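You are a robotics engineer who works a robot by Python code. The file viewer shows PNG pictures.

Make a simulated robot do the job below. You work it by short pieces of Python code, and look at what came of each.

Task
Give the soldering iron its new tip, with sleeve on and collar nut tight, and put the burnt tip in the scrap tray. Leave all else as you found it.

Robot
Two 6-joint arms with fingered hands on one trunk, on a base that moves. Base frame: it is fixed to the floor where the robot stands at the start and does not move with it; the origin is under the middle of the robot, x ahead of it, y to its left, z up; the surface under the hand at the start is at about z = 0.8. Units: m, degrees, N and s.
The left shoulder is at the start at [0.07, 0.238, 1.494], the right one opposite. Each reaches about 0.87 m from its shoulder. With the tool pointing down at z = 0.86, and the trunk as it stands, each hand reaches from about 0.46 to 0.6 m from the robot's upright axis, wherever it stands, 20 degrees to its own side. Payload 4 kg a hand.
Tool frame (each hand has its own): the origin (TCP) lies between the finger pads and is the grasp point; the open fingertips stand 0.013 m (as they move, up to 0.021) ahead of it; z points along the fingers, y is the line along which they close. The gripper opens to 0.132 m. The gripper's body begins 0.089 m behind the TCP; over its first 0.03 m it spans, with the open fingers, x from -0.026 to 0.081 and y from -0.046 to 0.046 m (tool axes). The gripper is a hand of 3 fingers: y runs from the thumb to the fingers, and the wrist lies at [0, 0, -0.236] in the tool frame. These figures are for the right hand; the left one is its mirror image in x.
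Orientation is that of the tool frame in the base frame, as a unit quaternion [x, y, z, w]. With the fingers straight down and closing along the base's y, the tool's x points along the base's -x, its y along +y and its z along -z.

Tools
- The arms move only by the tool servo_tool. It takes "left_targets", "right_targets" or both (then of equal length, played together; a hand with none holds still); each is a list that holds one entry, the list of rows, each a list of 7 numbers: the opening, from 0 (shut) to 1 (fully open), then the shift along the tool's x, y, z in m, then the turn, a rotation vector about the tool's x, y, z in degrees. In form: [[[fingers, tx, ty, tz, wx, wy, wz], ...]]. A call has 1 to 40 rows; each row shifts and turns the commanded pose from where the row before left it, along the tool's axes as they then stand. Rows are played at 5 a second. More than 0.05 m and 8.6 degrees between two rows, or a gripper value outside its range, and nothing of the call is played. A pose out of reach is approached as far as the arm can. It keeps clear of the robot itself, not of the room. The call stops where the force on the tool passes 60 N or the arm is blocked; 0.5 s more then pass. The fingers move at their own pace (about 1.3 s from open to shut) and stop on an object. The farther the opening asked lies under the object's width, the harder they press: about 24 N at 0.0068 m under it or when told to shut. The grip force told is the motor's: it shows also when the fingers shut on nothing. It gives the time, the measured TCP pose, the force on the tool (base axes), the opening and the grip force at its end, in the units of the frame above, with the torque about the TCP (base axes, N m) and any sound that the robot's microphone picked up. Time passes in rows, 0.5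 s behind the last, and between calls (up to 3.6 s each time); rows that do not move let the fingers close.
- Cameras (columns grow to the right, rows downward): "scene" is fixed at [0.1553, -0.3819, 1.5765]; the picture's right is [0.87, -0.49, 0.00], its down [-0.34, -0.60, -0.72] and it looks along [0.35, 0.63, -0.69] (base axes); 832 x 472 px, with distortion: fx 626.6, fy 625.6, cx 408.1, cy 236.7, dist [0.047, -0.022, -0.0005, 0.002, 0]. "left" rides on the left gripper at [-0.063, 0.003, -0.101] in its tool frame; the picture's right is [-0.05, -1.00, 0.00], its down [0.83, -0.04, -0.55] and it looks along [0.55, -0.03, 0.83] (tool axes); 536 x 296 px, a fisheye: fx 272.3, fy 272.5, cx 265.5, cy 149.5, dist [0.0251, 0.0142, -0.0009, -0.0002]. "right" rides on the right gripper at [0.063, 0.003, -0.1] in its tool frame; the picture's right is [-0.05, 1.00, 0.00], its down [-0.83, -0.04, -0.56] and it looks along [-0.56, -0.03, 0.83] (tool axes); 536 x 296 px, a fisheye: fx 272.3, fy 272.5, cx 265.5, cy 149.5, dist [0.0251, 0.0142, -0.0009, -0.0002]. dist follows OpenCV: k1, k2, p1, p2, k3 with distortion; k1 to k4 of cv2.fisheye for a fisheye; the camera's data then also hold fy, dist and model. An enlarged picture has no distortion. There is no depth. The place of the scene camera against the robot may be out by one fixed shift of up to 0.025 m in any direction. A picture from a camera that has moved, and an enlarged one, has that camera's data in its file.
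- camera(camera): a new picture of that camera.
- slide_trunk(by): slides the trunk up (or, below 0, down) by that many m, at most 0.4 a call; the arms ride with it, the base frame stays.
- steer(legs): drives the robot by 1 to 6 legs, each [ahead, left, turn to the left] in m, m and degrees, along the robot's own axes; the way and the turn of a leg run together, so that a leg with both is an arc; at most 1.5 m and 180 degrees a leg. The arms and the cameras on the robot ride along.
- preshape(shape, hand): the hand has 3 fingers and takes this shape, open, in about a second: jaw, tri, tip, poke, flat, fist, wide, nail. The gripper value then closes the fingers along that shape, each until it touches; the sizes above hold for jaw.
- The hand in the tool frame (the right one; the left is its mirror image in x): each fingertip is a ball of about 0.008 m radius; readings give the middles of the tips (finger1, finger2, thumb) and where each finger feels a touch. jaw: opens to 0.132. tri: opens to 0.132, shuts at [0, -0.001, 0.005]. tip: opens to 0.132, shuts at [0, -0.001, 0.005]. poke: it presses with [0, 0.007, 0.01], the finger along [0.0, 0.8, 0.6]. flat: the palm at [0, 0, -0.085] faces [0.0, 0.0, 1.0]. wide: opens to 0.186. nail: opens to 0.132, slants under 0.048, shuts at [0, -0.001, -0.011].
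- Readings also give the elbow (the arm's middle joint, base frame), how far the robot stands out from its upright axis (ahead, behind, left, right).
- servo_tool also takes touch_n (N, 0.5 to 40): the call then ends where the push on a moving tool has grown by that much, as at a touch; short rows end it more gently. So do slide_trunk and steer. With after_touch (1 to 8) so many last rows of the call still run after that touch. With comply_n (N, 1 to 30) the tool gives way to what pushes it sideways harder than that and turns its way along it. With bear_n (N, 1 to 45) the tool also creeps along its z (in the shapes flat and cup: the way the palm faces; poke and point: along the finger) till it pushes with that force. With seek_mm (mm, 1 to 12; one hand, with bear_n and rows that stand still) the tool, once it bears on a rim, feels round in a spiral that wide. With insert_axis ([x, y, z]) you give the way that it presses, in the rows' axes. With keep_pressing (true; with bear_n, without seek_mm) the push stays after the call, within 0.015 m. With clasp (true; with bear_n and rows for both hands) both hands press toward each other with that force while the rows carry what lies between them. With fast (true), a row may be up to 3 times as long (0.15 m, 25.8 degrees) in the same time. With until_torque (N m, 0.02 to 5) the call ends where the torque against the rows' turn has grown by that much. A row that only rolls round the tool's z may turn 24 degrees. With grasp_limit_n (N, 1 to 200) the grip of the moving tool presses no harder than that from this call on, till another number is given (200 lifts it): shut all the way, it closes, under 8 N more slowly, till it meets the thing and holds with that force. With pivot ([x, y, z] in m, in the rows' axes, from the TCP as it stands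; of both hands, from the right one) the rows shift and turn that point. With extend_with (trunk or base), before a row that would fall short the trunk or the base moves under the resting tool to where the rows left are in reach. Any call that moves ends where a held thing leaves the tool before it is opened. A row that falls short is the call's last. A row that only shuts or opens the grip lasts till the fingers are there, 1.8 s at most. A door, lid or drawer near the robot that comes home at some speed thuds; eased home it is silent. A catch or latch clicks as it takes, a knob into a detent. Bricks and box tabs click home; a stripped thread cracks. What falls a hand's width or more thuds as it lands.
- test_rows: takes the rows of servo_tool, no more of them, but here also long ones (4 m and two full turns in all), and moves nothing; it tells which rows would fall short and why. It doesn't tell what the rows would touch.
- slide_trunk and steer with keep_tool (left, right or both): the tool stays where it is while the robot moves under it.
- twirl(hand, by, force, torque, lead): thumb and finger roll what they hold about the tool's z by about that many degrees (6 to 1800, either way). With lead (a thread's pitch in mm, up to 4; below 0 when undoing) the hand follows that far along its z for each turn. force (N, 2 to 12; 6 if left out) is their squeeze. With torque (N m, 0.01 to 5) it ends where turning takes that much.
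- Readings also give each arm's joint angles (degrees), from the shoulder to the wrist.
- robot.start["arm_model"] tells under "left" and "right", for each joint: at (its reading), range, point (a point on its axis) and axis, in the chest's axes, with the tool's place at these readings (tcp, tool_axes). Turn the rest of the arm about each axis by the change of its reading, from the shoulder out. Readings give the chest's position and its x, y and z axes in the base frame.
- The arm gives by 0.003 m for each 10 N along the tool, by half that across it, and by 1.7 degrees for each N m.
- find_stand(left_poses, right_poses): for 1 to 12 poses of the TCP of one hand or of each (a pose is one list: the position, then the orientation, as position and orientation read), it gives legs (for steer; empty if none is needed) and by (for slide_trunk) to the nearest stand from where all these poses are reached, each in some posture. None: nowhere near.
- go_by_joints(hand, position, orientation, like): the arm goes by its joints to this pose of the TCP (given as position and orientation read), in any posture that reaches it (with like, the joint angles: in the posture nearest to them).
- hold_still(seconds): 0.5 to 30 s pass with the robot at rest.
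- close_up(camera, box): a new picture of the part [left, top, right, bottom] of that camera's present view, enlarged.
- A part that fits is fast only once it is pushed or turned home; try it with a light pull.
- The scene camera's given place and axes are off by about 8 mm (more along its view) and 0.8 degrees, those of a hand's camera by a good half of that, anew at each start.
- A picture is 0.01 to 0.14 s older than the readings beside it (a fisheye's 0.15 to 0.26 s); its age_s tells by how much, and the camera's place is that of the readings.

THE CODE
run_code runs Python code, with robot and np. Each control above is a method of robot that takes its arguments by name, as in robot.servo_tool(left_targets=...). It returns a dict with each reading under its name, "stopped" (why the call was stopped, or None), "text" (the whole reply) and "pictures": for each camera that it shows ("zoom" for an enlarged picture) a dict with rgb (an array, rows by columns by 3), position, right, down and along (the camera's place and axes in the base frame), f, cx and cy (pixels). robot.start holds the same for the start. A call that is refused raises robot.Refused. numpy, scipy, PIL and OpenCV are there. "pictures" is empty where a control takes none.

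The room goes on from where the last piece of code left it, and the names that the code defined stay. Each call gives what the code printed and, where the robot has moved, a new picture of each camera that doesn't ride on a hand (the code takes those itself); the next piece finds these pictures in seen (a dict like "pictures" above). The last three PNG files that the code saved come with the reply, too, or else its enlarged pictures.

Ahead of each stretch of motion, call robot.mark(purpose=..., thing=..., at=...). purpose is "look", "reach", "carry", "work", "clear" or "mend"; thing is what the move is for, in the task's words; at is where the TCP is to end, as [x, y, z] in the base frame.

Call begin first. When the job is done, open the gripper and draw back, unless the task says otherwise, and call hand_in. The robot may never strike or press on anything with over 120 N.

Request:
begin()

```text
The code runs in /workdir/runs/start0.
clock: 0.0
left_position: [0.3077, 0.4505, 1.0235]
left_orientation: [0.0, 1.0, -0.001, -0.001]
left_wrist_force: [-0.1, 0.9, 0.1]
left_wrist_torque: [0.0, -0.04, 0.01]
left_width: 0.1319
left_finger_force: 0.1
left_shape: jaw
left_fingertips: [[-0.0114, 0.0742, 0.0051], [0.0126, 0.0741, 0.0051], [0.0003, -0.0754, 0.0044]]
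left_joint angles: [-37.4, 78.7, 0.0, 114.8, 63.1, -60.9, 118.0]
left_elbow: [0.0565, 0.5522, 1.4259]
right_position: [0.5444, -0.2376, 1.0321]
right_orientation: [0.0, 1.0, -0.001, 0.0]
right_wrist_force: [0.1, 0.9, -0.1]
right_wrist_torque: [0.0, 0.01, 0.0]
right_width: 0.1318
right_finger_force: 0.0
right_shape: jaw
right_fingertips: [[0.0112, 0.074, 0.004], [-0.0127, 0.0739, 0.0051], [0.0, -0.0749, 0.0042]]
right_joint angles: [24.4, 0.0, 0.0, 80.7, 0.0, -105.1, -90.0]
right_elbow: [0.2313, -0.2389, 1.2123]
trunk travel left (down, up): [-0.94, 0.0]
robot x, y, heading: [-0.0023, -0.003, 0.0]
stands out: [0.582, 0.235, 0.625, 0.322]
chest position: [0.0034, 0.0017, 1.4947]
chest axes: [[1.0, 0.0, -0.002], [0.0, 1.0, -0.0011], [0.002, 0.0011, 1.0]]
at 0 s; pictures: scene
```

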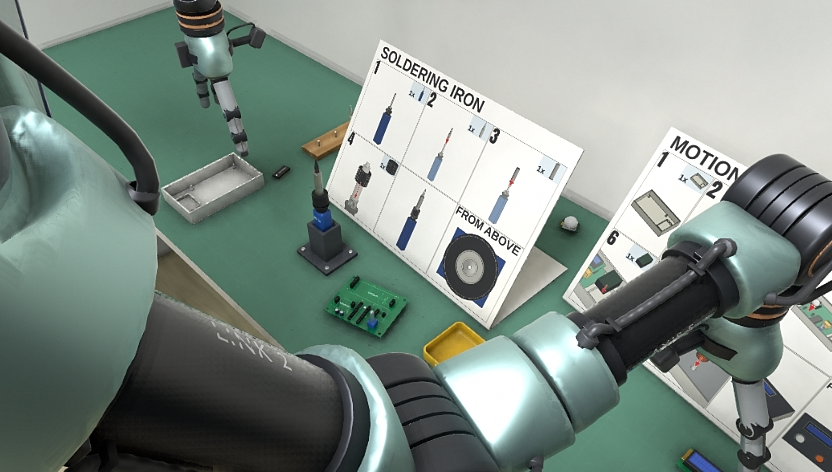

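```python
from PIL import Image
import numpy as np, cv2
def save(p, name, scale=1):
    im = Image.fromarray(p['rgb'].astype(np.uint8))
    if scale!=1: im = im.resize((int(im.width*scale), int(im.height*scale)), Image.LANCZOS)
    im.save(name)
print(robot.start.keys())
print({k:v for k,v in robot.start['pictures']['scene'].items() if k!='rgb'})
r = robot.close_up(camera='scene', box=[320,30,600,330]); save(r['pictures']['zoom'],'z1.png')
print({k:v for k,v in r['pictures']['zoom'].items() if k!='rgb'}, r['pictures']['zoom']['rgb'].shape)
L0 = robot.camera(camera='left')['pictures']['left']; save(L0,'l.png',2)
R0 = robot.camera(camera='right')['pictures']['right']; save(R0,'r.png',2)
print({k:v for k,v in L0.items() if k!='rgb'})
print(robot.start['arm_model'])
```

```text
dict_keys(['stopped', 'text', 'clock', 'left_position', 'left_orientation', 'left_wrist_force', 'left_wrist_torque', 'left_width', 'left_finger_force', 'left_shape', 'left_fingertips', 'left_joint angles', 'left_elbow', 'right_position', 'right_orientation', 'right_wrist_force', 'right_wrist_torque', 'right_width', 'right_finger_force', 'right_shape', 'right_fingertips', 'right_joint angles', 'right_elbow', 'trunk travel left (down, up)', 'robot x, y, heading', 'stands out', 'chest position', 'chest axes', 'pictures', 'arm_model'])
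{'position': array([ 0.1553, -0.3819,  1.5765]), 'right': array([ 0.8712, -0.4909,  0.    ]), 'down': array([-0.3391, -0.6019, -0.723 ]), 'along': array([ 0.3549,  0.6299, -0.6908]), 'f': 626.6, 'cx': 408.1, 'cy': 236.7, 'fy': 625.6, 'dist': array([ 0.047 , -0.022 , -0.0005,  0.002 ,  0.    ]), 'model': 'radial', 'age_s': 0.019}
{'position': array([ 0.1553, -0.3819,  1.5765]), 'right': array([ 0.8712, -0.4909,  0.    ]), 'down': array([-0.3391, -0.6019, -0.723 ]), 'along': array([ 0.3549,  0.6299, -0.6908]), 'f': 991.8, 'cx': 334.7, 'cy': 325.7, 'age_s': 0.019} (474, 832, 3)
{'position': array([0.3717, 0.4528, 1.1244]), 'right': array([ 0.0501, -0.9988,  0.0022]), 'down': array([-0.8298, -0.0404,  0.5566]), 'along': array([-0.5558, -0.0298, -0.8308]), 'f': 272.3, 'cx': 265.5, 'cy': 149.5, 'fy': 272.5, 'dist': array([ 0.0251,  0.0142, -0.0009, -0.0002]), 'model': 'fisheye', 'age_s': 0.192}
{'left': {'at': [-37.35, 78.75, 0.0, 114.75, 63.12, -60.88, 118.01], 'range': [[-66.0, 170.0], [-23.0, 147.0], [0.0, 0.0], [2.0, 144.0], [-164.0, 164.0], [-115.0, 115.0], [-172.0, 172.0]], 'point': [[0.067, 0.1663, 0.0007], [0.067, 0.2361, 0.0008], [0.0557, 0.3304, -0.014], [0.053, 0.5505, -0.0668], [0.1377, 0.5358, -0.1275], [0.3034, 0.4478, -0.2315], [0.3036, 0.4479, -0.2865]], 'axis': [[0.0, -1.0, -0.0011], [0.7961, 0.0006, -0.6051], [0.0, 0.0, 0.0], [-0.5935, -0.1943, -0.781], [-0.7725, 0.4101, 0.4849], [-0.4699, -0.8827, -0.0021], [-0.0027, -0.0009, 1.0]], 'slides': [False, False, False, False, False, False, False], 'tcp': [0.3041, 0.448, -0.4678], 'tool_axes': [[-1.0, 0.0003, -0.0027], [0.0003, 1.0, 0.0009], [0.0027, 0.0009, -1.0]]}, 'right': {'at': [24.42, 0.0, 0.0, 80.75, 0.0, -105.11, -90.01], 'range': [[-66.0, 170.0], [-23.0, 147.0], [0.0, 0.0], [2.0, 144.0], [-164.0, 164.0],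 [-115.0, 115.0], [-172.0, 172.0]], 'point': [[0.067, -0.1695, 0.0004], [0.067, -0.2393, 0.0003], [0.107, -0.2392, -0.0872], [0.2273, -0.239, -0.2789], [0.3326, -0.239, -0.2811], [0.5395, -0.2391, -0.2246], [0.5397, -0.239, -0.2796]], 'axis': [[0.0, -1.0, -0.0011], [-0.9097, 0.0004, -0.4152], [0.0, 0.0, 0.0], [0.0, -1.0, -0.001], [0.9646, -0.0003, 0.2635], [0.0, -1.0, -0.001], [0.003, 0.001, -1.0]], 'slides': [False, False, False, False, False, False, False], 'tcp': [0.5402, -0.2388, -0.4609], 'tool_axes': [[-1.0, -0.0002, -0.003], [-0.0002, 1.0, 0.001], [0.003, 0.001, -1.0]]}}
at 0 s; pictures: z1.png, l.png, r.png
```

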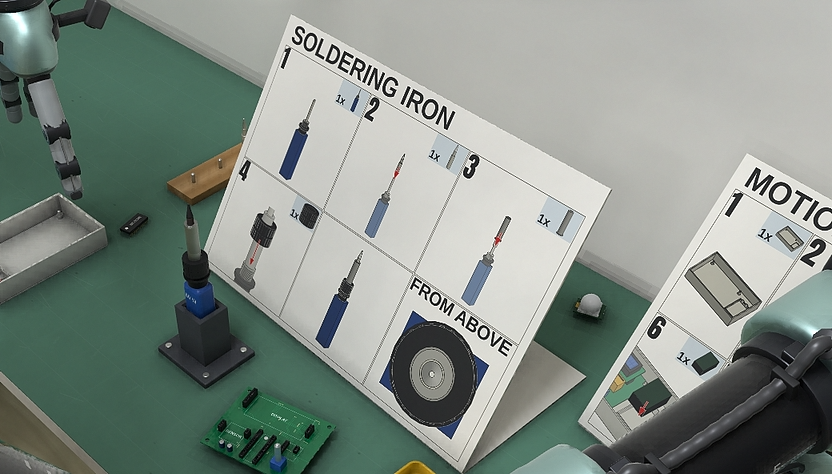

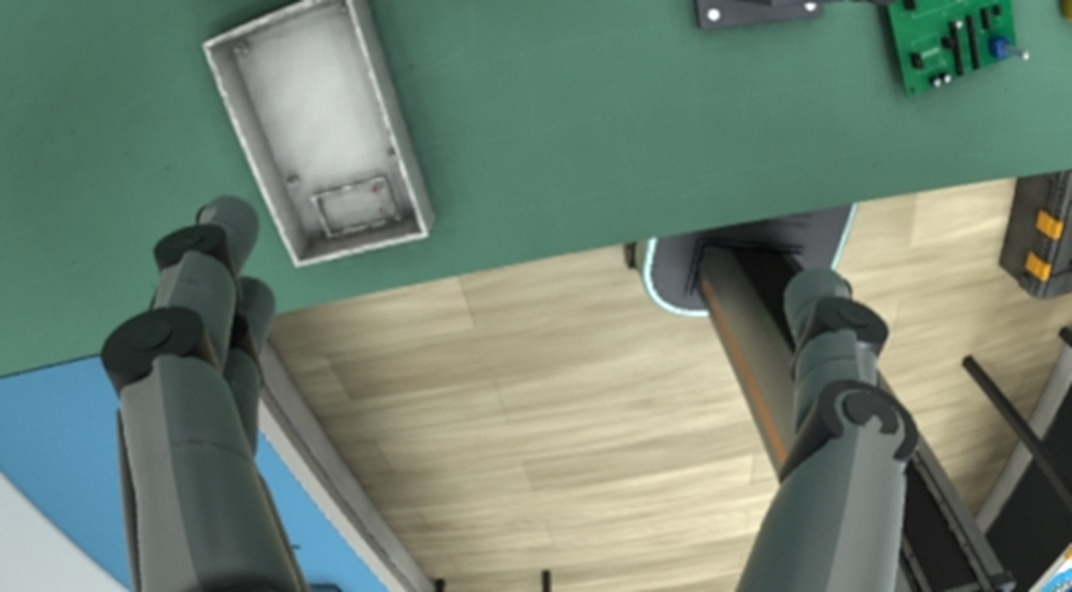

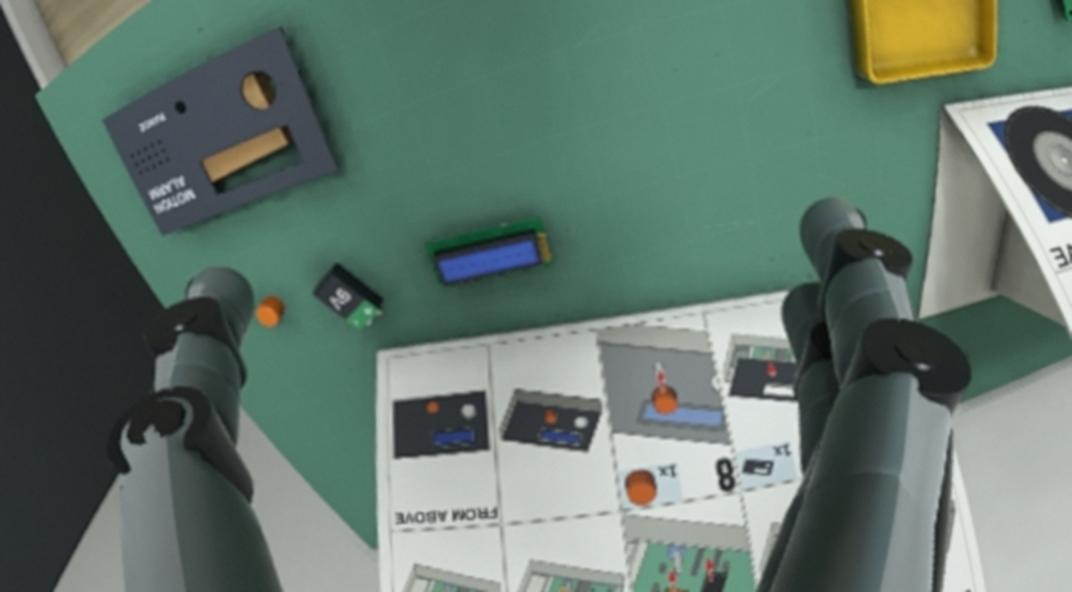

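```python
def zoom(cam, box, name):
    r = robot.close_up(camera=cam, box=box); p=r['pictures']['zoom']; save(p,name); return p
Z_iron = zoom('scene',[270,150,380,280],'z1.png')
Z_rack = zoom('scene',[265,95,375,185],'z2.png')
Z_sheet = zoom('scene',[335,60,475,200],'z3.png')
```

```text
at 0 s; pictures: z1.png, z2.png, z3.png
```

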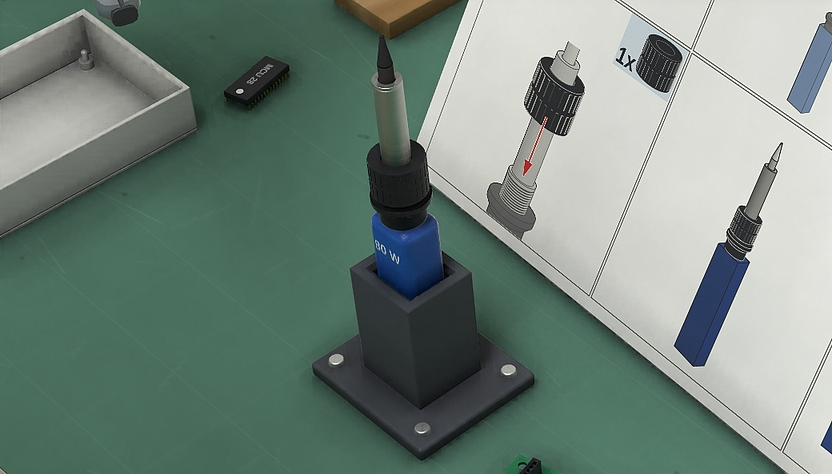

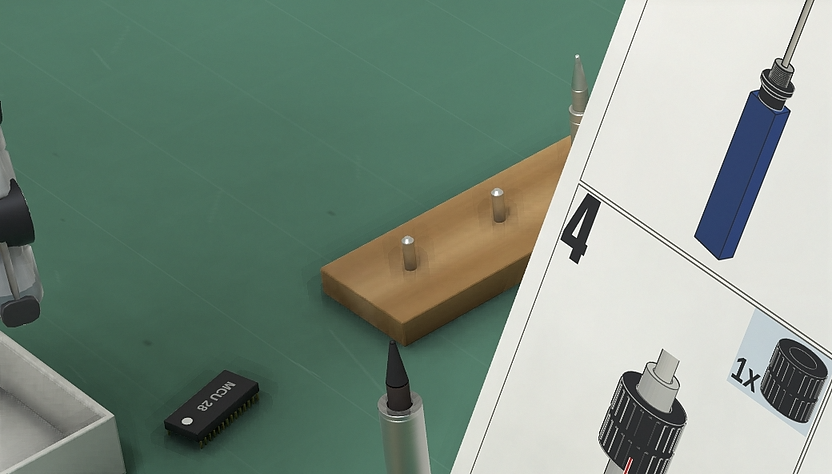

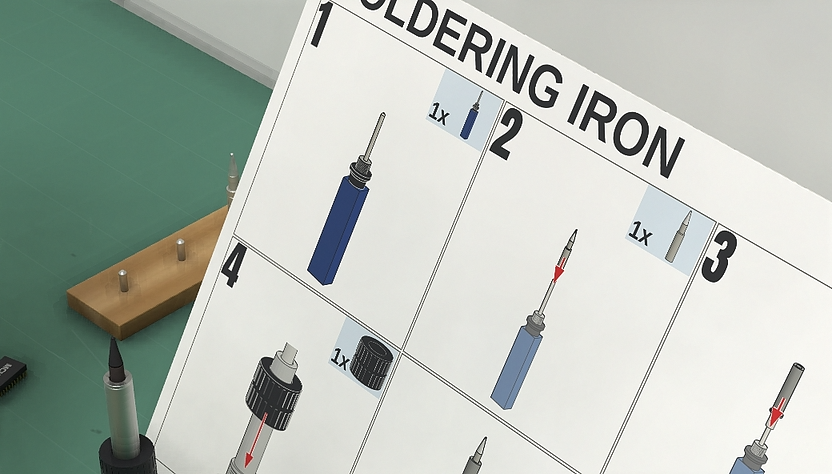

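```python
Z4 = zoom('scene',[335,145,435,255],'z1.png')
Z5 = zoom('scene',[440,110,580,250],'z2.png')
Z6 = zoom('scene',[400,220,540,380],'z3.png')
```

```text
at 0 s; pictures: z1.png, z2.png, z3.png
```

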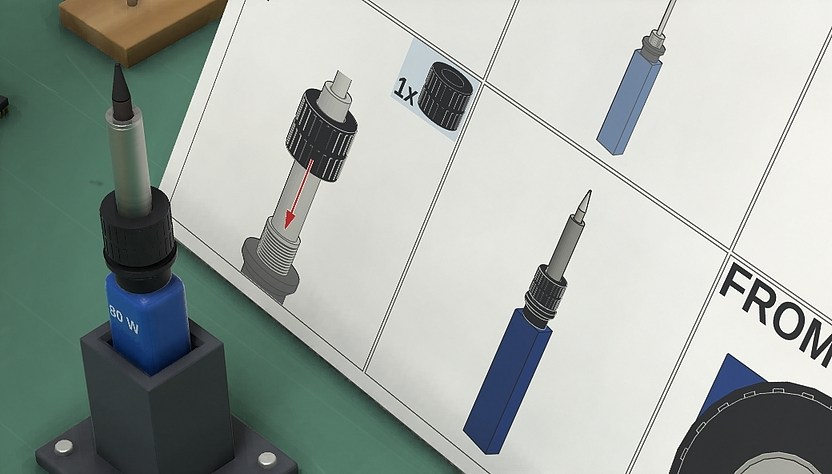

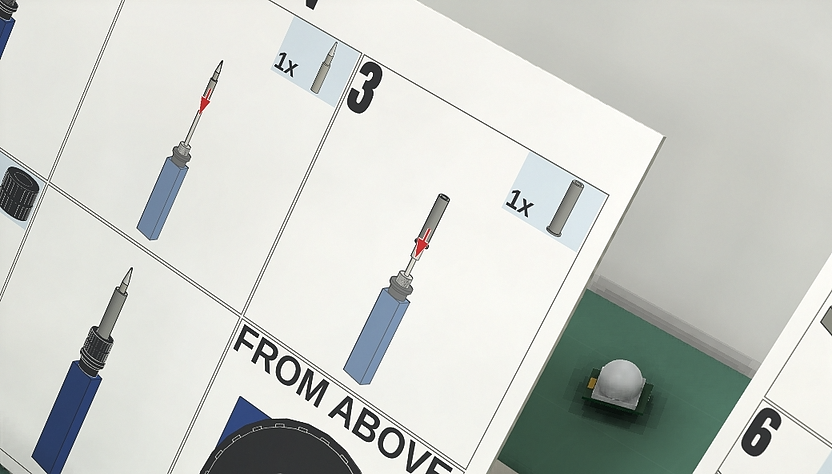

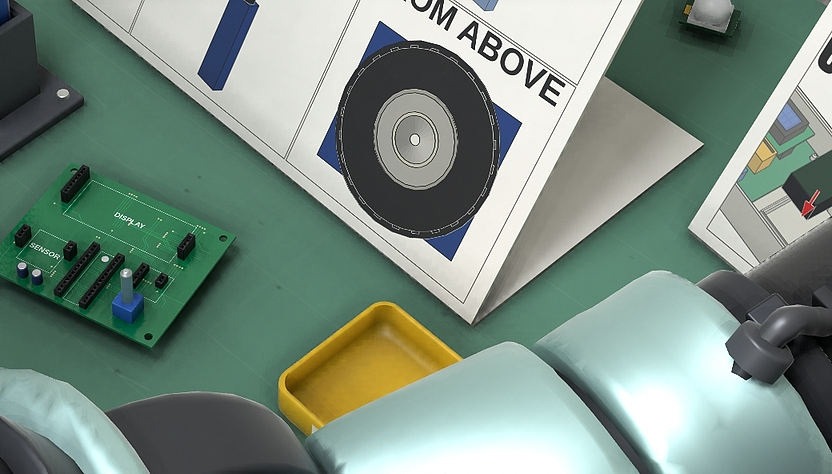

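```python
from scipy.spatial.transform import Rotation as Rot
def ray(p, u, v):
    m = p.get('model')
    fx=p['f']; fy=p.get('fy',fx)
    K=np.array([[fx,0,p['cx']],[0,fy,p['cy']],[0,0,1.]])
    pt=np.array([[[u,v]]],float)
    if m=='fisheye':
        x,y=cv2.fisheye.undistortPoints(pt,K,np.array(p['dist'],float))[0,0]
    elif m=='radial':
        x,y=cv2.undistortPoints(pt,K,np.array(p['dist'],float))[0,0]
    else:
        x,y=(u-p['cx'])/fx,(v-p['cy'])/fy
    d=x*np.array(p['right'])+y*np.array(p['down'])+np.array(p['along'])
    return np.array(p['position']), d/np.linalg.norm(d)
def onz(p,u,v,z):
    o,d=ray(p,u,v); return o+d*(z-o[2])/d[2]
def proj(p,X):
    X=np.array(X,float)-p['position']; c=np.array([X@p['right'],X@p['down'],X@p['along']])
    fx=p['f']; fy=p.get('fy',fx); m=p.get('model')
    K=np.array([[fx,0,p['cx']],[0,fy,p['cy']],[0,0,1.]])
    if m=='fisheye':
        return cv2.fisheye.projectPoints(c.reshape(1,1,3),np.zeros(3),np.zeros(3),K,np.array(p['dist'],float))[0][0,0]
    if m=='radial':
        return cv2.projectPoints(c.reshape(1,1,3),np.zeros(3),np.zeros(3),K,np.array(p['dist'],float))[0][0,0]
    return np.array([p['cx']+fx*c[0]/c[2],p['cy']+fy*c[1]/c[2]])
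def tri(*obs):
    A=np.zeros((3,3)); b=np.zeros(3); rs=[]
    for p,u,v in obs:
        o,d=ray(p,u,v); M=np.eye(3)-np.outer(d,d); A+=M; b+=M@o; rs.append((o,d))
    X=np.linalg.solve(A,b)
    return X,[np.linalg.norm(np.cross(X-o,d)) for o,d in rs]
np.set_printoptions(precision=4,suppress=True)
S0=robot.start['pictures']['scene']
# stand's screws
print('screw left', tri((Z_iron,336,359),(L0,713/2,15/2)))
print('screw front', tri((Z_iron,422,428),(L0,811/2,7/2)))
for n,(u,v) in dict(sl=(336,359),sf=(422,428),sr=(508,370)).items():
    print(n,onz(Z_iron,u,v,0.808))
print('tray', onz(Z6,385,303,0.82), onz(Z6,280,380,0.82), onz(R0,875/2,82/2,0.82), onz(R0,995/2,65/2,0.82))
print('tray corner',tri((Z6,385,303),(R0,993/2,65/2)))
for n,(u,v) in dict(p1=(409,268),p2=(499,220),c1=(321,270),c2=(404,320)).items():
    print(n,onz(Z_rack,u,v,0.815))
print('sheet', onz(S0,489,328,0.8), onz(S0,328,197,0.8), onz(S0,567,269,0.8))
print('box', tri((S0,232,153),(L0,0,0)))
C=(onz(Z_iron,336,359,0.808)+onz(Z_iron,508,370,0.808))/2
print(C)
for z in np.arange(0.8,1.02,0.01):
    print(round(z,3), proj(Z_iron,[C[0],C[1],z]))
```

```text
screw left (array([0.3642, 0.3559, 0.8355]), [np.float64(0.0041696670154695165), np.float64(0.004169667015469479)])
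screw front (array([0.38  , 0.2985, 0.8327]), [np.float64(0.005733267847094358), np.float64(0.005733267847094374)])
sl [0.3762 0.3825 0.808 ]
sf [0.3934 0.3206 0.808 ]
sr [0.4446 0.3353 0.808 ]
tray [0.5191 0.1043 0.82  ] [0.4473 0.0891 0.82  ] [ 0.5373 -0.0197  0.82  ] [0.5142 0.0829 0.82  ]
tray corner (array([0.521 , 0.108 , 0.8024]), [np.float64(0.007872532210942676), np.float64(0.007872532210942525)])
p1 [0.5188 0.6405 0.815 ]
p2 [0.5633 0.6531 0.815 ]
c1 [0.4881 0.6563 0.815 ]
c2 [0.5033 0.6099 0.815 ]
sheet [0.5627 0.0853 0.8   ] [0.4744 0.498  0.8   ] [0.7498 0.1247 0.8   ]
box (array([0.434, 1.203, 0.481]), [np.float64(0.017169251932313886), np.float64(0.01716925193231404)])
[0.4104 0.3589 0.808 ]
0.8 [423.2108 376.2105]
0.81 [421.3362 361.4228]
0.82 [419.4376 346.4458]
0.83 [417.5145 331.276 ]
0.84 [415.5665 315.9095]
0.85 [413.5931 300.3426]
0.86 [411.5938 284.5713]
0.87 [409.568  268.5915]
0.88 [407.5153 252.399 ]
0.89 [405.4351 235.9897]
0.9 [403.3268 219.3591]
0.91 [401.19   202.5026]
0.92 [399.0239 185.4158]
0.93 [396.828  168.0937]
0.94 [394.6016 150.5316]
0.95 [392.3442 132.7244]
0.96 [390.0551 114.6669]
0.97 [387.7335  96.3538]
0.98 [385.3789  77.7797]
0.99 [382.9905  58.9389]
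1.0 [380.5675  39.8257]
1.01 [378.1092  20.434 ]
at 0 s; pictures: none, as the robot has not moved
```

```python
st=robot.start
def T(r,h): return np.array(r[h+'_position']), Rot.from_quat(r[h+'_orientation'])
def mark_img(p, pts, name, scale=1):
    im=np.ascontiguousarray(p['rgb'].astype(np.uint8))
    if scale!=1: im=cv2.resize(im,None,fx=scale,fy=scale,interpolation=cv2.INTER_CUBIC)
    for X in pts:
        u,v=proj(p,X); u=(u+0.5)*scale-0.5; v=(v+0.5)*scale-0.5
        cv2.drawMarker(im,(int(round(u)),int(round(v))),(255,0,0),cv2.MARKER_CROSS,9,1)
    Image.fromarray(im).save(name)
pl,Rl=T(st,'left'); pr,Rr=T(st,'right')
tl=[pl+Rl.apply(t) for t in st['left_fingertips']]; tr=[pr+Rr.apply(t) for t in st['right_fingertips']]
ZL=robot.close_up(camera='scene',box=[160,70,290,180])['pictures']['zoom']; mark_img(ZL,tl,'z1.png')
ZR=robot.close_up(camera='scene',box=[690,380,832,472])['pictures']['zoom']; mark_img(ZR,tr,'z2.png')
mark_img(L0,tl,'z3.png',2)
print([proj(ZL,t) for t in tl],[proj(ZR,t) for t in tr],[proj(L0,t)*2 for t in tl])
def Q(yaw): return (Rot.from_euler('z',yaw,degrees=True)*Rot.from_quat([0,1,0,0]))
for yaw in (0,45,90,-45,-90,180):
    q=list(Q(yaw).as_quat())
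    poses=[[0.40,0.34,0.92]+q,[0.40,0.34,1.06]+q,[0.51,0.63,0.83]+q,[0.60,0.66,0.84]+q,[0.60,0.66,0.95]+q,[0.49,0.04,0.84]+q]
    print(yaw, robot.find_stand(left_poses=poses)['text'])
```

```text
[array([397.2043, 190.7641]), array([334.3154, 208.1779]), array([496.6851, 408.9858])] [array([-217.6028,  -45.838 ]), array([-130.404 ,  -90.9704]), array([439.0979, 559.7156])] [array([216.7315, 221.7442]), array([238.6572, 305.1885]), array([824.2206, 290.9958])]
0 legs: None
by: None
45 legs: None
by: None
90 legs: None
by: None
-45 legs: None
by: None
-90 legs: None
by: None
180 legs: None
by: None
at 0 s; pictures: scene, z1.png, z2.png, z3.png
```

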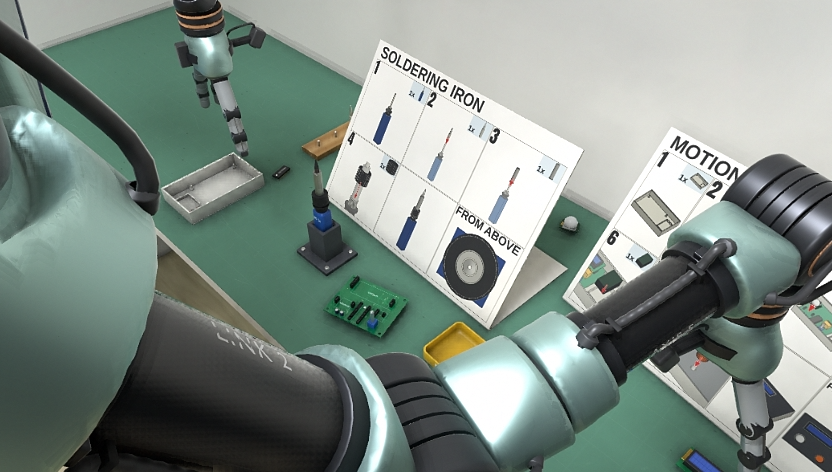

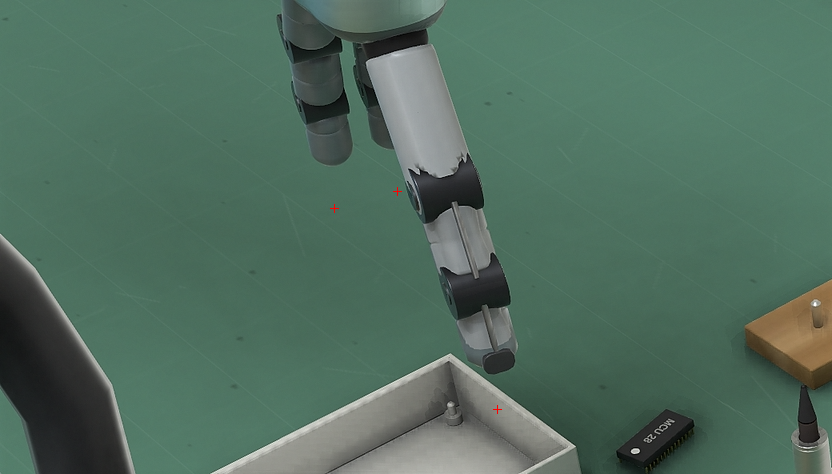

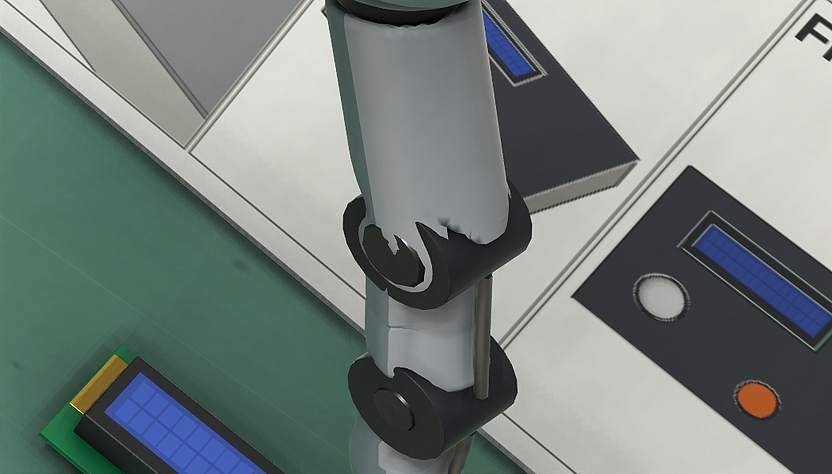

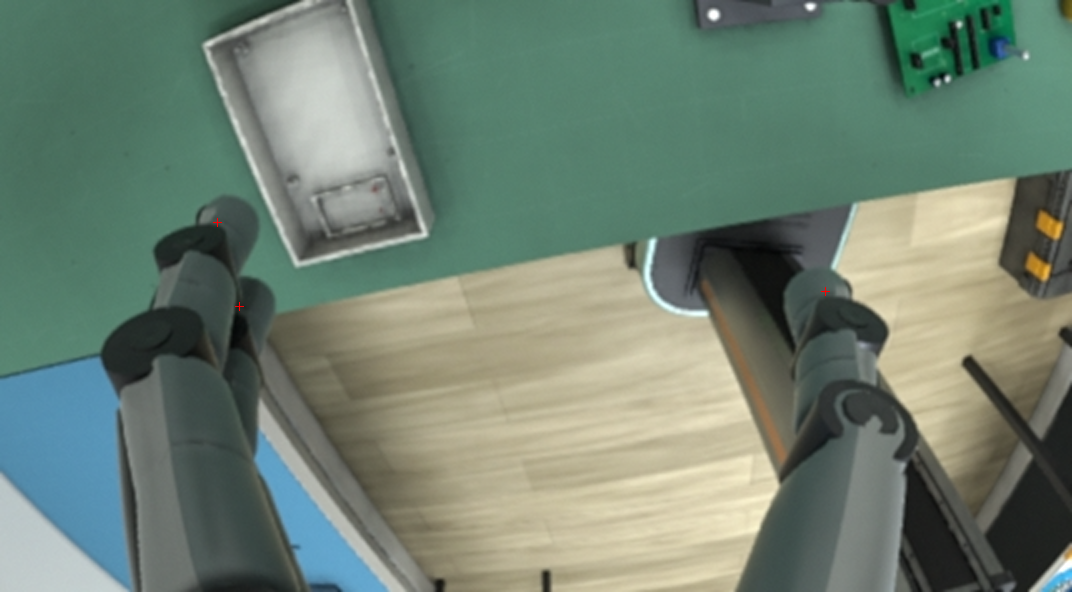

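```python
from scipy.optimize import least_squares
AM=st['arm_model']
def fk(h,q):
    m=AM[h]; R=np.eye(3); t=np.zeros(3); pts=[]
    for i in range(7):
        p=np.array(m['point'][i]); pts.append(R@p+t)
        a=np.array(m['axis'][i])
        if np.linalg.norm(a)<0.5: continue
        Ri=Rot.from_rotvec(a/np.linalg.norm(a)*np.radians(q[i]-m['at'][i])).as_matrix()
        t=t+R@(p-Ri@p); R=R@Ri
    return R@np.array(m['tcp'])+t, R@np.array(m['tool_axes']).T, pts
def ik(h,p,R,q0):
    idx=[0,1,3,4,5,6]; rg=np.array(AM[h]['range'])[idx]
    def f(x):
        q=np.zeros(7); q[idx]=x; pp,RR,_=fk(h,q)
        return np.r_[(pp-p)*5,Rot.from_matrix(RR@R.as_matrix().T).as_rotvec()]
    x0=np.clip(np.array(q0)[idx],rg[:,0]+.01,rg[:,1]-.01)
    s=least_squares(f,x0,bounds=(rg[:,0],rg[:,1]))
    q=np.zeros(7); q[idx]=s.x
    return q,np.linalg.norm(s.fun)
chest=np.array(st['chest position'])
q0=st['left_joint angles']
print('screws by left cam',onz(L0,713/2,15/2,0.808),onz(L0,811/2,7/2,0.808))
print('edge',onz(L0,280/2,313/2,0.8),onz(L0,1060/2,171/2,0.8))
print('box',[onz(L0,u/2,v/2,0.83) for u,v in [(204,45),(298,265),(430,235)]])
P=dict(nut=[0.395,0.326,0.92],high=[0.395,0.326,1.06],p1=[0.504,0.607,0.83],p2=[0.548,0.62,0.83],tip=[0.592,0.632,0.84],tiph=[0.592,0.632,0.95],tray=[0.475,0.03,0.84])
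for by,dy,dx in [(0,0,0),(-0.1,0,0),(-0.15,0,0),(-0.2,0,0),(-0.25,0,0),(-0.3,0,0)]:
    print('trunk',by,'dy',dy)
    for n,p in P.items():
        q,e=ik('left',np.array(p)-chest-[dx,dy,by],Q(0),[10,20,0,90,20,-90,100])
        print('  ',n,q.round(0),round(e,4))
```

```text
screws by left cam [0.359  0.3478 0.808 ] [0.3746 0.2871 0.808 ]
edge [0.132  0.6363 0.8   ] [ 0.3068 -0.0001  0.8   ]
box [array([0.3405, 0.6382, 0.83  ]), array([0.1942, 0.5973, 0.83  ]), array([0.2187, 0.5063, 0.83  ])]
trunk 0 dy 0
   nut [ -4.  16.   0.  94.  16. -90.  91.] 0.0
   high [  -1.   24.    0.  115.   27. -112.  101.] 0.0
   p1 [ 37.  30.   0.  11.  29. -46.  54.] 0.2822
   p2 [ 39.  30.   0.  11.  26. -43.  55.] 0.414
   tip [ 41.  29.   0.  11.  24. -41.  57.] 0.5258
   tiph [ 51.  32.   0.  11.  21. -56.  55.] 0.2993
   tray [ 23. -21.   0.  40. -21. -66. 108.] 0.0
trunk -0.1 dy 0
   nut [  -3.   22.    0.  110.   22. -106.   98.] 0.0
   high [   3.   42.    0.  126.   51. -115.  117.] 0.08
   p1 [ 46.  34.   0.  11.  26. -62.  52.] 0.0673
   p2 [ 47.  33.   0.  11.  24. -57.  54.] 0.1988
   tip [ 50.  32.   0.  11.  21. -55.  56.] 0.3166
   tiph [ 60.  35.   0.  11.  17. -70.  55.] 0.1608
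   tray [ 17. -23.   0.  67. -18. -88.  99.] 0.0987
trunk -0.15 dy 0
   nut [  -0.   25.    0.  116.   28. -113.  102.] 0.0
   high [   7.   50.    0.  129.   63. -115.  125.] 0.1046
   p1 [ 42.  36.   0.  24.  27. -75.  56.] 0.0
   p2 [ 52.  35.   0.  11.  22. -65.  54.] 0.1163
   tip [ 54.  34.   0.  11.  20. -62.  55.] 0.2366
   tiph [ 66.  36.   0.  11.  14. -76.  54.] 0.1132
   tray [ 18. -23.   0.  75. -16. -97.  96.] 0.1607
trunk -0.2 dy 0
   nut [   1.   34.    0.  122.   40. -115.  110.] 0.0491
   high [  13.   58.    0.  131.   74. -115.  131.] 0.1272
   p1 [ 35.  40.   0.  43.  32. -86.  62.] 0.0
   p2 [ 57.  36.   0.  11.  19. -72.  53.] 0.049
   tip [ 59.  35.   0.  11.  17. -69.  55.] 0.172
   tiph [ 71.  37.   0.  11.  11. -82.  54.] 0.079
   tray [  20.  -23.    0.   82.  -14. -106.   95.] 0.2116
trunk -0.25 dy 0
   nut [   4.   44.    0.  127.   53. -115.  119.] 0.0857
   high [  20.   64.    0.  131.   84. -115.  134.] 0.1574
   p1 [ 34.  43.   0.  52.  35. -94.  65.] 0.0
   p2 [ 58.  37.   0.  18.  19. -82.  54.] 0.0
   tip [ 65.  36.   0.  11.  15. -75.  54.] 0.1216
   tiph [ 77.  37.   0.  11.   8. -88.  54.] 0.0577
   tray [  23.  -23.    0.   87.  -12. -115.   95.] 0.2521
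trunk -0.3 dy 0
   nut [   9.   52.    0.  130.   65. -115.  126.] 0.1089
   high [  28.   68.    0.  131.   93. -115.  137.] 0.2008
   p1 [  34.   46.    0.   59.   37. -101.   67.] 0.0
   p2 [ 53.  40.   0.  34.  23. -94.  58.] 0.0
   tip [ 70.  37.   0.  11.  12. -81.  54.] 0.0848
   tiph [ 82.  37.   0.  11.   5. -92.  53.] 0.0491
   tray [  22.  -23.    0.   93.  -10. -115.   94.] 0.3304
at 0 s; pictures: none, as the robot has not moved
```

```python
for n,(u,v) in dict(b1=(272,345),b2=(440,590),blue=(0,380),blue2=(130,590),baseL=(645,270),baseLc=(690,315),baseR=(855,205),baseR2=(835,265),wheel=(630,255),case=(1005,260),case2=(1020,180),bar=(968,360),bar2=(547,575)).items():
    print(n,onz(L0,u/2,v/2,0.0),onz(L0,u/2,v/2,0.25))
za=robot.close_up(camera='left',box=[0,100,300,296])['pictures']['zoom']; save(za,'z1.png')
zb=robot.close_up(camera='left',box=[280,60,536,296])['pictures']['zoom']; save(zb,'z2.png')
zc=robot.close_up(camera='scene',box=[0,0,400,380])['pictures']['zoom']; save(zc,'z3.png')
```

```text
b1 [-0.5737  1.1412  0.    ] [-0.3635  0.9882  0.25  ]
b2 [-1.9912  0.7462  0.    ] [-1.4659  0.681   0.25  ]
blue [-0.8885  2.5808  0.    ] [-0.6083  2.1076  0.25  ]
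blue2 [-2.7404  2.8614  0.    ] [-2.0484  2.3258  0.25  ]
baseL [-0.2822  0.1395  0.    ] [-0.1368  0.2091  0.25  ]
baseLc [-0.4105 -0.0042  0.    ] [-0.2366  0.0974  0.25  ]
baseR [-0.0593 -0.3812  0.    ] [ 0.0365 -0.1958  0.25  ]
baseR2 [-0.2339 -0.3824  0.    ] [-0.0993 -0.1967  0.25  ]
wheel [-0.2429  0.1828  0.    ] [-0.1062  0.2429  0.25  ]
case [-0.1661 -1.0328  0.    ] [-0.0465 -0.7025  0.25  ]
case2 [ 0.0903 -0.9465  0.    ] [ 0.1529 -0.6354  0.25  ]
bar [-0.56   -1.1064  0.    ] [-0.3529 -0.7597  0.25  ]
bar2 [-1.7947  0.273   0.    ] [-1.313   0.3129  0.25  ]
at 0 s; pictures: z1.png, z2.png, z3.png
```

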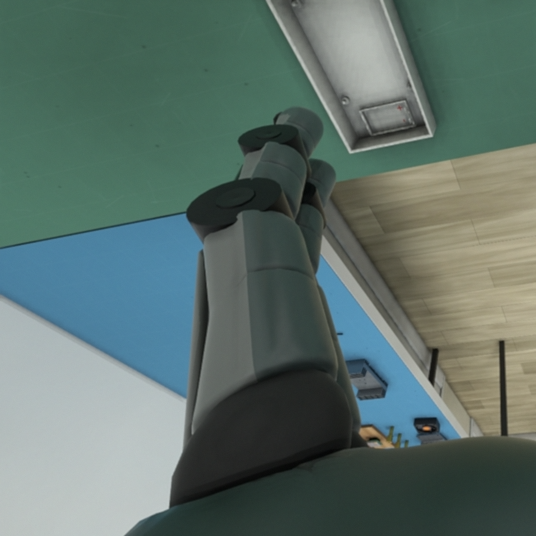

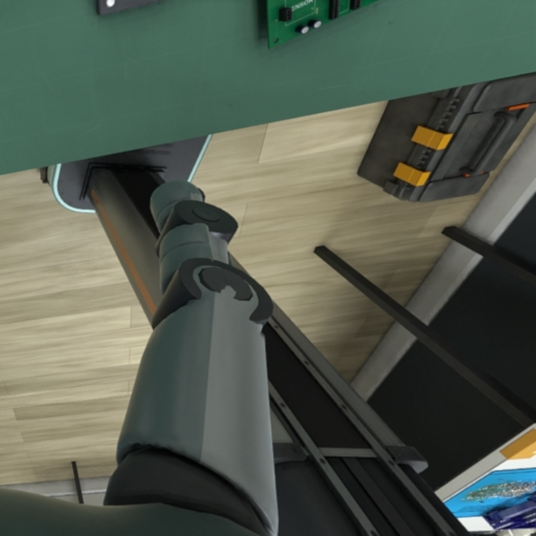

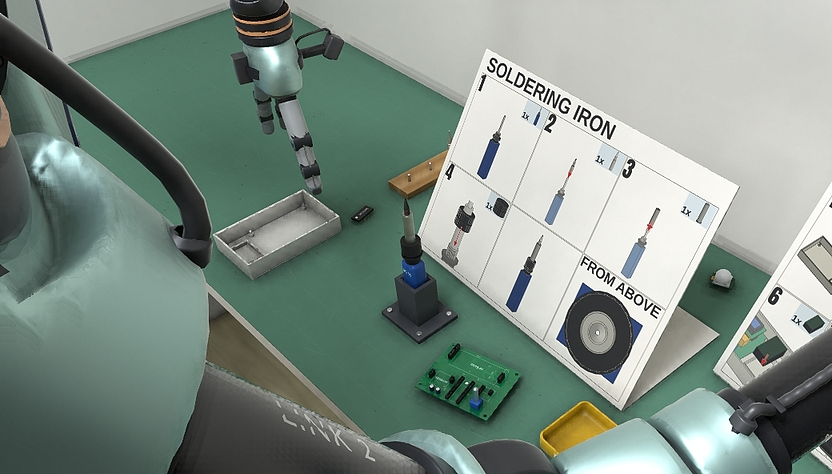

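```python
def rotv(a,ang):
    a=a/np.linalg.norm(a); K=np.array([[0,-a[2],a[1]],[a[2],0,-a[0]],[-a[1],a[0],0]])
    return np.eye(3)+np.sin(ang)[:,None,None]*K+(1-np.cos(ang))[:,None,None]*(K@K)
idx=[0,1,3,4,5,6]
def fkv(h,Qs):
    m=AM[h]; N=len(Qs); R=np.tile(np.eye(3),(N,1,1)); t=np.zeros((N,3)); ps=[];ax=[]
    for k,i in enumerate(idx):
        p=np.array(m['point'][i]); a=np.array(m['axis'][i]); a=a/np.linalg.norm(a)
        ps.append(R@p+t); ax.append(R@a)
        Ri=rotv(a,np.radians(Qs[:,k]-m['at'][i]))
        t=t+np.einsum('nij,nj->ni',R,p-Ri@p); R=R@Ri
    return R@np.array(m['tcp'])+t, R@np.array(m['tool_axes']).T, ps, ax
def ikv(h,Ps,Rs,q0):
    N=len(Ps); Qs=np.tile(np.array(q0,float),(N,1))
    for it in range(40):
        p,R,ps,ax=fkv(h,Qs)
        e=np.c_[Ps-p,0.3*Rot.from_matrix(Rs@R.transpose(0,2,1)).as_rotvec()]
        J=np.stack([np.c_[np.cross(a,p-pp),0.3*a] for pp,a in zip(ps,ax)],2)
        dq=np.linalg.solve(J.transpose(0,2,1)@J+1e-4*np.eye(6),(J.transpose(0,2,1)@e[:,:,None]))[:,:,0]
        dq=np.degrees(dq); s=np.maximum(1,np.abs(dq).max(1)/15); Qs+=dq/s[:,None]
        Qs[:,2]=np.maximum(Qs[:,2],12)
    return Qs,np.linalg.norm(e,axis=1)
rg=np.array(AM['left']['range'])[idx]
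def margins(Qs,e,h='left'):
    rg=np.array(AM[h]['range'])[idx].copy(); rg[2,0]=20
    m=np.minimum(Qs-rg[:,0],rg[:,1]-Qs).min(1)
    return np.where(e>0.001,-e*500-8,m)
P=dict(nut=[0.395,0.325,0.905],high=[0.395,0.325,1.035],p1=[0.504,0.607,0.82],tip=[0.592,0.632,0.84],tiph=[0.592,0.632,0.92],tray=[0.475,0.03,0.85])
names=list(P); PP=np.array([P[n] for n in names])
nrm=np.array([0.964,0.265]); tang=np.array([-0.265,0.964])
cands=[(a,b,th,dz) for a in (-0.06,-0.03,0,0.03) for b in np.arange(0,0.46,0.05) for th in (-10,0,8,15,25,35) for dz in (0,-0.04,-0.08,-0.12)]
allP=[];allR=[]
for a,b,th,dz in cands:
    c=np.r_[a*nrm+b*tang,chest[2]+dz]; Rz=Rot.from_euler('z',-th,degrees=True)
    allP.append(Rz.apply(PP-c)); allR.append(np.tile(Q(15-th).as_matrix(),(len(PP),1,1)))
Qs,e=ikv('left',np.concatenate(allP),np.concatenate(allR),[10,20,80,10,-90,90])
M=margins(Qs,e).reshape(len(cands),-1)
for sel,lab in ((slice(0,6),'all'),(slice(0,5),'no tray')):
    o=np.argsort(-M[:,sel].min(1))[:14]
    print(lab)
    for i in o: print(np.round(cands[i],2),M[i].round(0))
```

```text
all
[  0.03   0.2  -10.    -0.12] [  5. -19.  32.  13.  23.  -9.]
[  0.03   0.15 -10.    -0.12] [  4. -22.  35.   4.  25.  -9.]
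[  0.03   0.1  -10.    -0.12] [  6. -16.  38. -39.  24.  -7.]
[  0.03   0.2  -10.    -0.08] [ 12. -11.  38. -45.  26. -36.]
[  0.     0.2  -10.    -0.12] [  5. -19.  33. -64.  18.  -9.]
[  0.03   0.15 -10.    -0.08] [ 11. -14.  35. -67.  21.  -6.]
[  0.03   0.05 -10.    -0.12] [ 14.   7.  32. -81.  12.  -5.]
[ 0.03  0.2   0.   -0.12] [ -1. -10.  30. -69.  17. -81.]
[  0.     0.15 -10.    -0.12] [  4. -20.  35. -82.  12.  -5.]
[ 0.03  0.15  0.   -0.12] [  6. -15.  32. -82.  12. -14.]
[  0.03   0.25 -10.    -0.12] [  3. -12.  29.  16.  21. -91.]
[  0.03   0.1  -10.    -0.08] [ 13.  -9.  29. -92.  12.  -5.]
[ 0.03  0.1   0.   -0.12] [   4.  -21.   30. -101.   -2.  -14.]
[  0.03   0.2  -10.    -0.04] [  15.   -4.   26. -102.   13.  -95.]
no tray
[  0.03   0.25 -10.    -0.12] [  3. -12.  29.  16.  21. -91.]
[  0.03   0.3  -10.    -0.12] [  -3.  -12.   27.   15.   20. -160.]
[  0.03   0.35 -10.    -0.12] [  -8.  -17.   27.   11.   20. -212.]
[  0.03   0.2  -10.    -0.12] [  5. -19.  32.  13.  23.  -9.]
[  0.03   0.4  -10.    -0.12] [ -11.  -19.   27.   -1.   22. -255.]
[  0.03   0.15 -10.    -0.12] [  4. -22.  35.   4.  25.  -9.]
[  0.03   0.25 -10.    -0.08] [   6.   -6.   36.  -32.   28. -126.]
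[  0.03   0.3  -10.    -0.08] [  -1.  -10.   35.  -35.   27. -183.]
[  0.03   0.1  -10.    -0.12] [  6. -16.  38. -39.  24.  -7.]
[  0.03   0.2  -10.    -0.08] [ 12. -11.  38. -45.  26. -36.]
[  0.03   0.35 -10.    -0.08] [  -5.  -15.   35.  -51.   25. -229.]
[  0.03   0.45 -10.    -0.12] [ -12.  -20.   26.  -52.   21. -294.]
[  0.     0.25 -10.    -0.12] [   7.  -14.   31.  -54.   21. -117.]
[  0.     0.3  -10.    -0.12] [   1.   -9.   30.  -56.   20. -176.]
at 0 s; pictures: none, as the robot has not moved
```

```python
P=dict(nut=[0.395,0.325,0.92],high=[0.395,0.325,1.05],p1=[0.504,0.607,0.83],p2=[0.548,0.62,0.85],p2h=[0.548,0.62,0.90],tip=[0.592,0.632,0.84],tray=[0.475,0.03,0.85])
names=list(P); PP=np.array([P[n] for n in names])
cands=[(a,b,th,dz) for a in (-0.03,0,0.03,0.06,0.09) for b in np.arange(0,0.46,0.05) for th in (-45,-35,-25,-15,-8,0,10) for dz in (0,-0.04,-0.08,-0.12,-0.16)]
allP=[];allR=[]
for a,b,th,dz in cands:
    c=np.r_[a*nrm+b*tang,chest[2]+dz]; Rz=Rot.from_euler('z',-th,degrees=True)
    allP.append(Rz.apply(PP-c)); allR.append(np.tile(Q(15-th).as_matrix(),(len(PP),1,1)))
Qs,e=ikv('left',np.concatenate(allP),np.concatenate(allR),[10,20,80,10,-90,90])
M=margins(Qs,e).reshape(len(cands),-1); QQ=Qs.reshape(len(cands),-1,6)
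for sel,lab in ((slice(0,7),'all'),(slice(0,6),'no tray'),(slice(0,5),'pegs')):
    o=np.argsort(-M[:,sel].min(1))[:14]
    print(lab)
    for i in o: print(np.round(cands[i],2),M[i].round(0), QQ[i,1].round(0))
```

```text
all
[  0.06   0.25 -35.     0.  ] [27.  6. 44. 37. 40. 13.  8.] [ -20.   23.  133.   23. -109.  156.]
[  0.03   0.25 -35.    -0.04] [21.  5. 43. 39. 40. 16. 11.] [ -15.   36.  134.   38. -110.  166.]
[  0.09   0.2  -35.     0.  ] [24.  4. 34. 40. 26. 22.  8.] [-35.  37. 140.  30. -98. 168.]
[  0.09   0.3  -45.     0.  ] [17.  4. 28. 31. 16. 34. 12.] [ -26.   24.  136.   23. -107.  168.]
[  0.09   0.25 -35.     0.  ] [27.  4. 38. 44. 33. 28.  7.] [ -23.   14.  136.   14. -111.  151.]
[  0.06   0.15 -25.    -0.04] [24.  4. 44. 36. 47. 10.  3.] [ -25.   47.  140.   42. -102.  164.]
[  0.09   0.15 -25.     0.  ] [28.  6. 40. 33. 45.  6.  2.] [ -30.   30.  138.   27. -103.  153.]
[  0.09   0.2  -25.     0.  ] [26.  1. 45. 39. 49. 17.  1.] [ -21.    7.  135.    7. -114.  135.]
[  0.06   0.25 -35.    -0.04] [20.  0. 36. 43. 30. 31.  8.] [ -17.   28.  138.   30. -115.  163.]
[  0.09   0.15 -25.    -0.04] [21.  0. 39. 45. 36. 27.  0.] [ -28.   39.  144.   36. -106.  162.]
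[  0.06   0.2  -35.     0.  ] [23. -0. 39. 32. 35.  0. 11.] [-33.  47. 136.  38. -92. 172.]
[  0.     0.25 -35.    -0.08] [17. -1. 42. 40. 41. 15. 13.] [ -10.   50.  133.   52. -108.  173.]
[  0.03   0.15 -25.    -0.08] [20. -2. 46. 36. 47. 10.  5.] [-20.  65. 139.  59. -94. 174.]
[  0.03   0.25 -35.    -0.08] [15. -2. 34. 43. 25. 31. 10.] [ -12.   44.  138.   47. -113.  174.]
no tray
[  0.06   0.25 -35.     0.  ] [27.  6. 44. 37. 40. 13.  8.] [ -20.   23.  133.   23. -109.  156.]
[  0.03   0.35 -45.     0.  ] [  18.    6.   43.   35.   39.    8. -123.] [ -12.   26.  124.   27. -109.  165.]
[  0.09   0.15 -25.     0.  ] [28.  6. 40. 33. 45.  6.  2.] [ -30.   30.  138.   27. -103.  153.]
[  0.03   0.25 -35.    -0.04] [21.  5. 43. 39. 40. 16. 11.] [ -15.   36.  134.   38. -110.  166.]
[  0.06   0.15 -25.    -0.04] [24.  4. 44. 36. 47. 10.  3.] [ -25.   47.  140.   42. -102.  164.]
[  0.09   0.2  -35.     0.  ] [24.  4. 34. 40. 26. 22.  8.] [-35.  37. 140.  30. -98. 168.]
[  0.09   0.3  -45.     0.  ] [17.  4. 28. 31. 16. 34. 12.] [ -26.   24.  136.   23. -107.  168.]
[  0.09   0.25 -35.     0.  ] [27.  4. 38. 44. 33. 28.  7.] [ -23.   14.  136.   14. -111.  151.]
[  0.06   0.45 -35.     0.  ] [  12.    3.   44.   38.   38.   14. -253.] [   8.  -16.  104.  -17. -112.  136.]
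[  0.06   0.35 -45.     0.  ] [  19.    3.   39.   43.   32.   26. -108.] [ -13.   18.  128.   19. -112.  162.]
[  0.09   0.4  -35.     0.  ] [  11.    2.   41.   45.   38.   32. -204.] [  -2.  -19.  116.  -20. -113.  131.]
[  0.09   0.1  -15.    -0.04] [21.  2. 43. 35. 45.  8. -5.] [ -22.   31.  141.   31. -113.  145.]
[  0.06   0.35 -25.     0.  ] [   9.    2.   42.   34.   38.    5. -206.] [   0.  -21.  113.  -22. -112.  122.]
[  0.09   0.3  -25.     0.  ] [  10.    2.   50.   44.   41.   25. -146.] [ -10.  -21.  123.  -22. -112.  118.]
pegs
[  0.06   0.15 -25.     0.  ] [ 29.  10.  32.  22.  39. -68.   5.] [ -26.   36.  134.   33. -101.  155.]
[  0.     0.25 -35.     0.  ] [  27.   11.   25.    9.   31. -105.  -61.] [ -15.   36.  124.   35. -104.  160.]
[  0.03   0.25 -35.     0.  ] [ 27.   9.  36.  26.  42. -50. -22.] [ -18.   30.  129.   30. -106.  159.]
[  0.03   0.15 -25.    -0.04] [ 24.   8.  35.  24.  39. -62.   7.] [-21.  51. 135.  47. -99. 164.]
[  0.09   0.1  -15.     0.  ] [ 28.   8.  30.  20.  38. -74.  -2.] [ -25.   25.  136.   23. -107.  138.]
[ -0.03   0.25 -35.    -0.04] [  23.    7.   28.   11.   31. -104.  -12.] [ -10.   46.  124.   47. -104.  165.]
[  0.06   0.25 -35.     0.  ] [27.  6. 44. 37. 40. 13.  8.] [ -20.   23.  133.   23. -109.  156.]
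[  0.     0.35 -45.     0.  ] [  19.    6.   34.   23.   40.  -66. -138.] [ -10.   32.  120.   33. -106.  166.]
[  0.     0.25 -35.    -0.04] [ 22.   6.  39.  28.  42. -44.  13.] [ -13.   42.  129.   43. -107.  166.]
[  0.03   0.35 -45.     0.  ] [  18.    6.   43.   35.   39.    8. -123.] [ -12.   26.  124.   27. -109.  165.]
[  0.09   0.15 -25.     0.  ] [28.  6. 40. 33. 45.  6.  2.] [ -30.   30.  138.   27. -103.  153.]
[  0.03   0.25 -35.    -0.04] [21.  5. 43. 39. 40. 16. 11.] [ -15.   36.  134.   38. -110.  166.]
[ -0.03   0.4  -45.     0.  ] [  22.    5.   23.    5.   29. -114. -201.] [   2.   25.  110.   26. -110.  158.]
[  0.06   0.15 -25.    -0.04] [24.  4. 44. 36. 47. 10.  3.] [ -25.   47.  140.   42. -102.  164.]
at 0 s; pictures: none, as the robot has not moved
```

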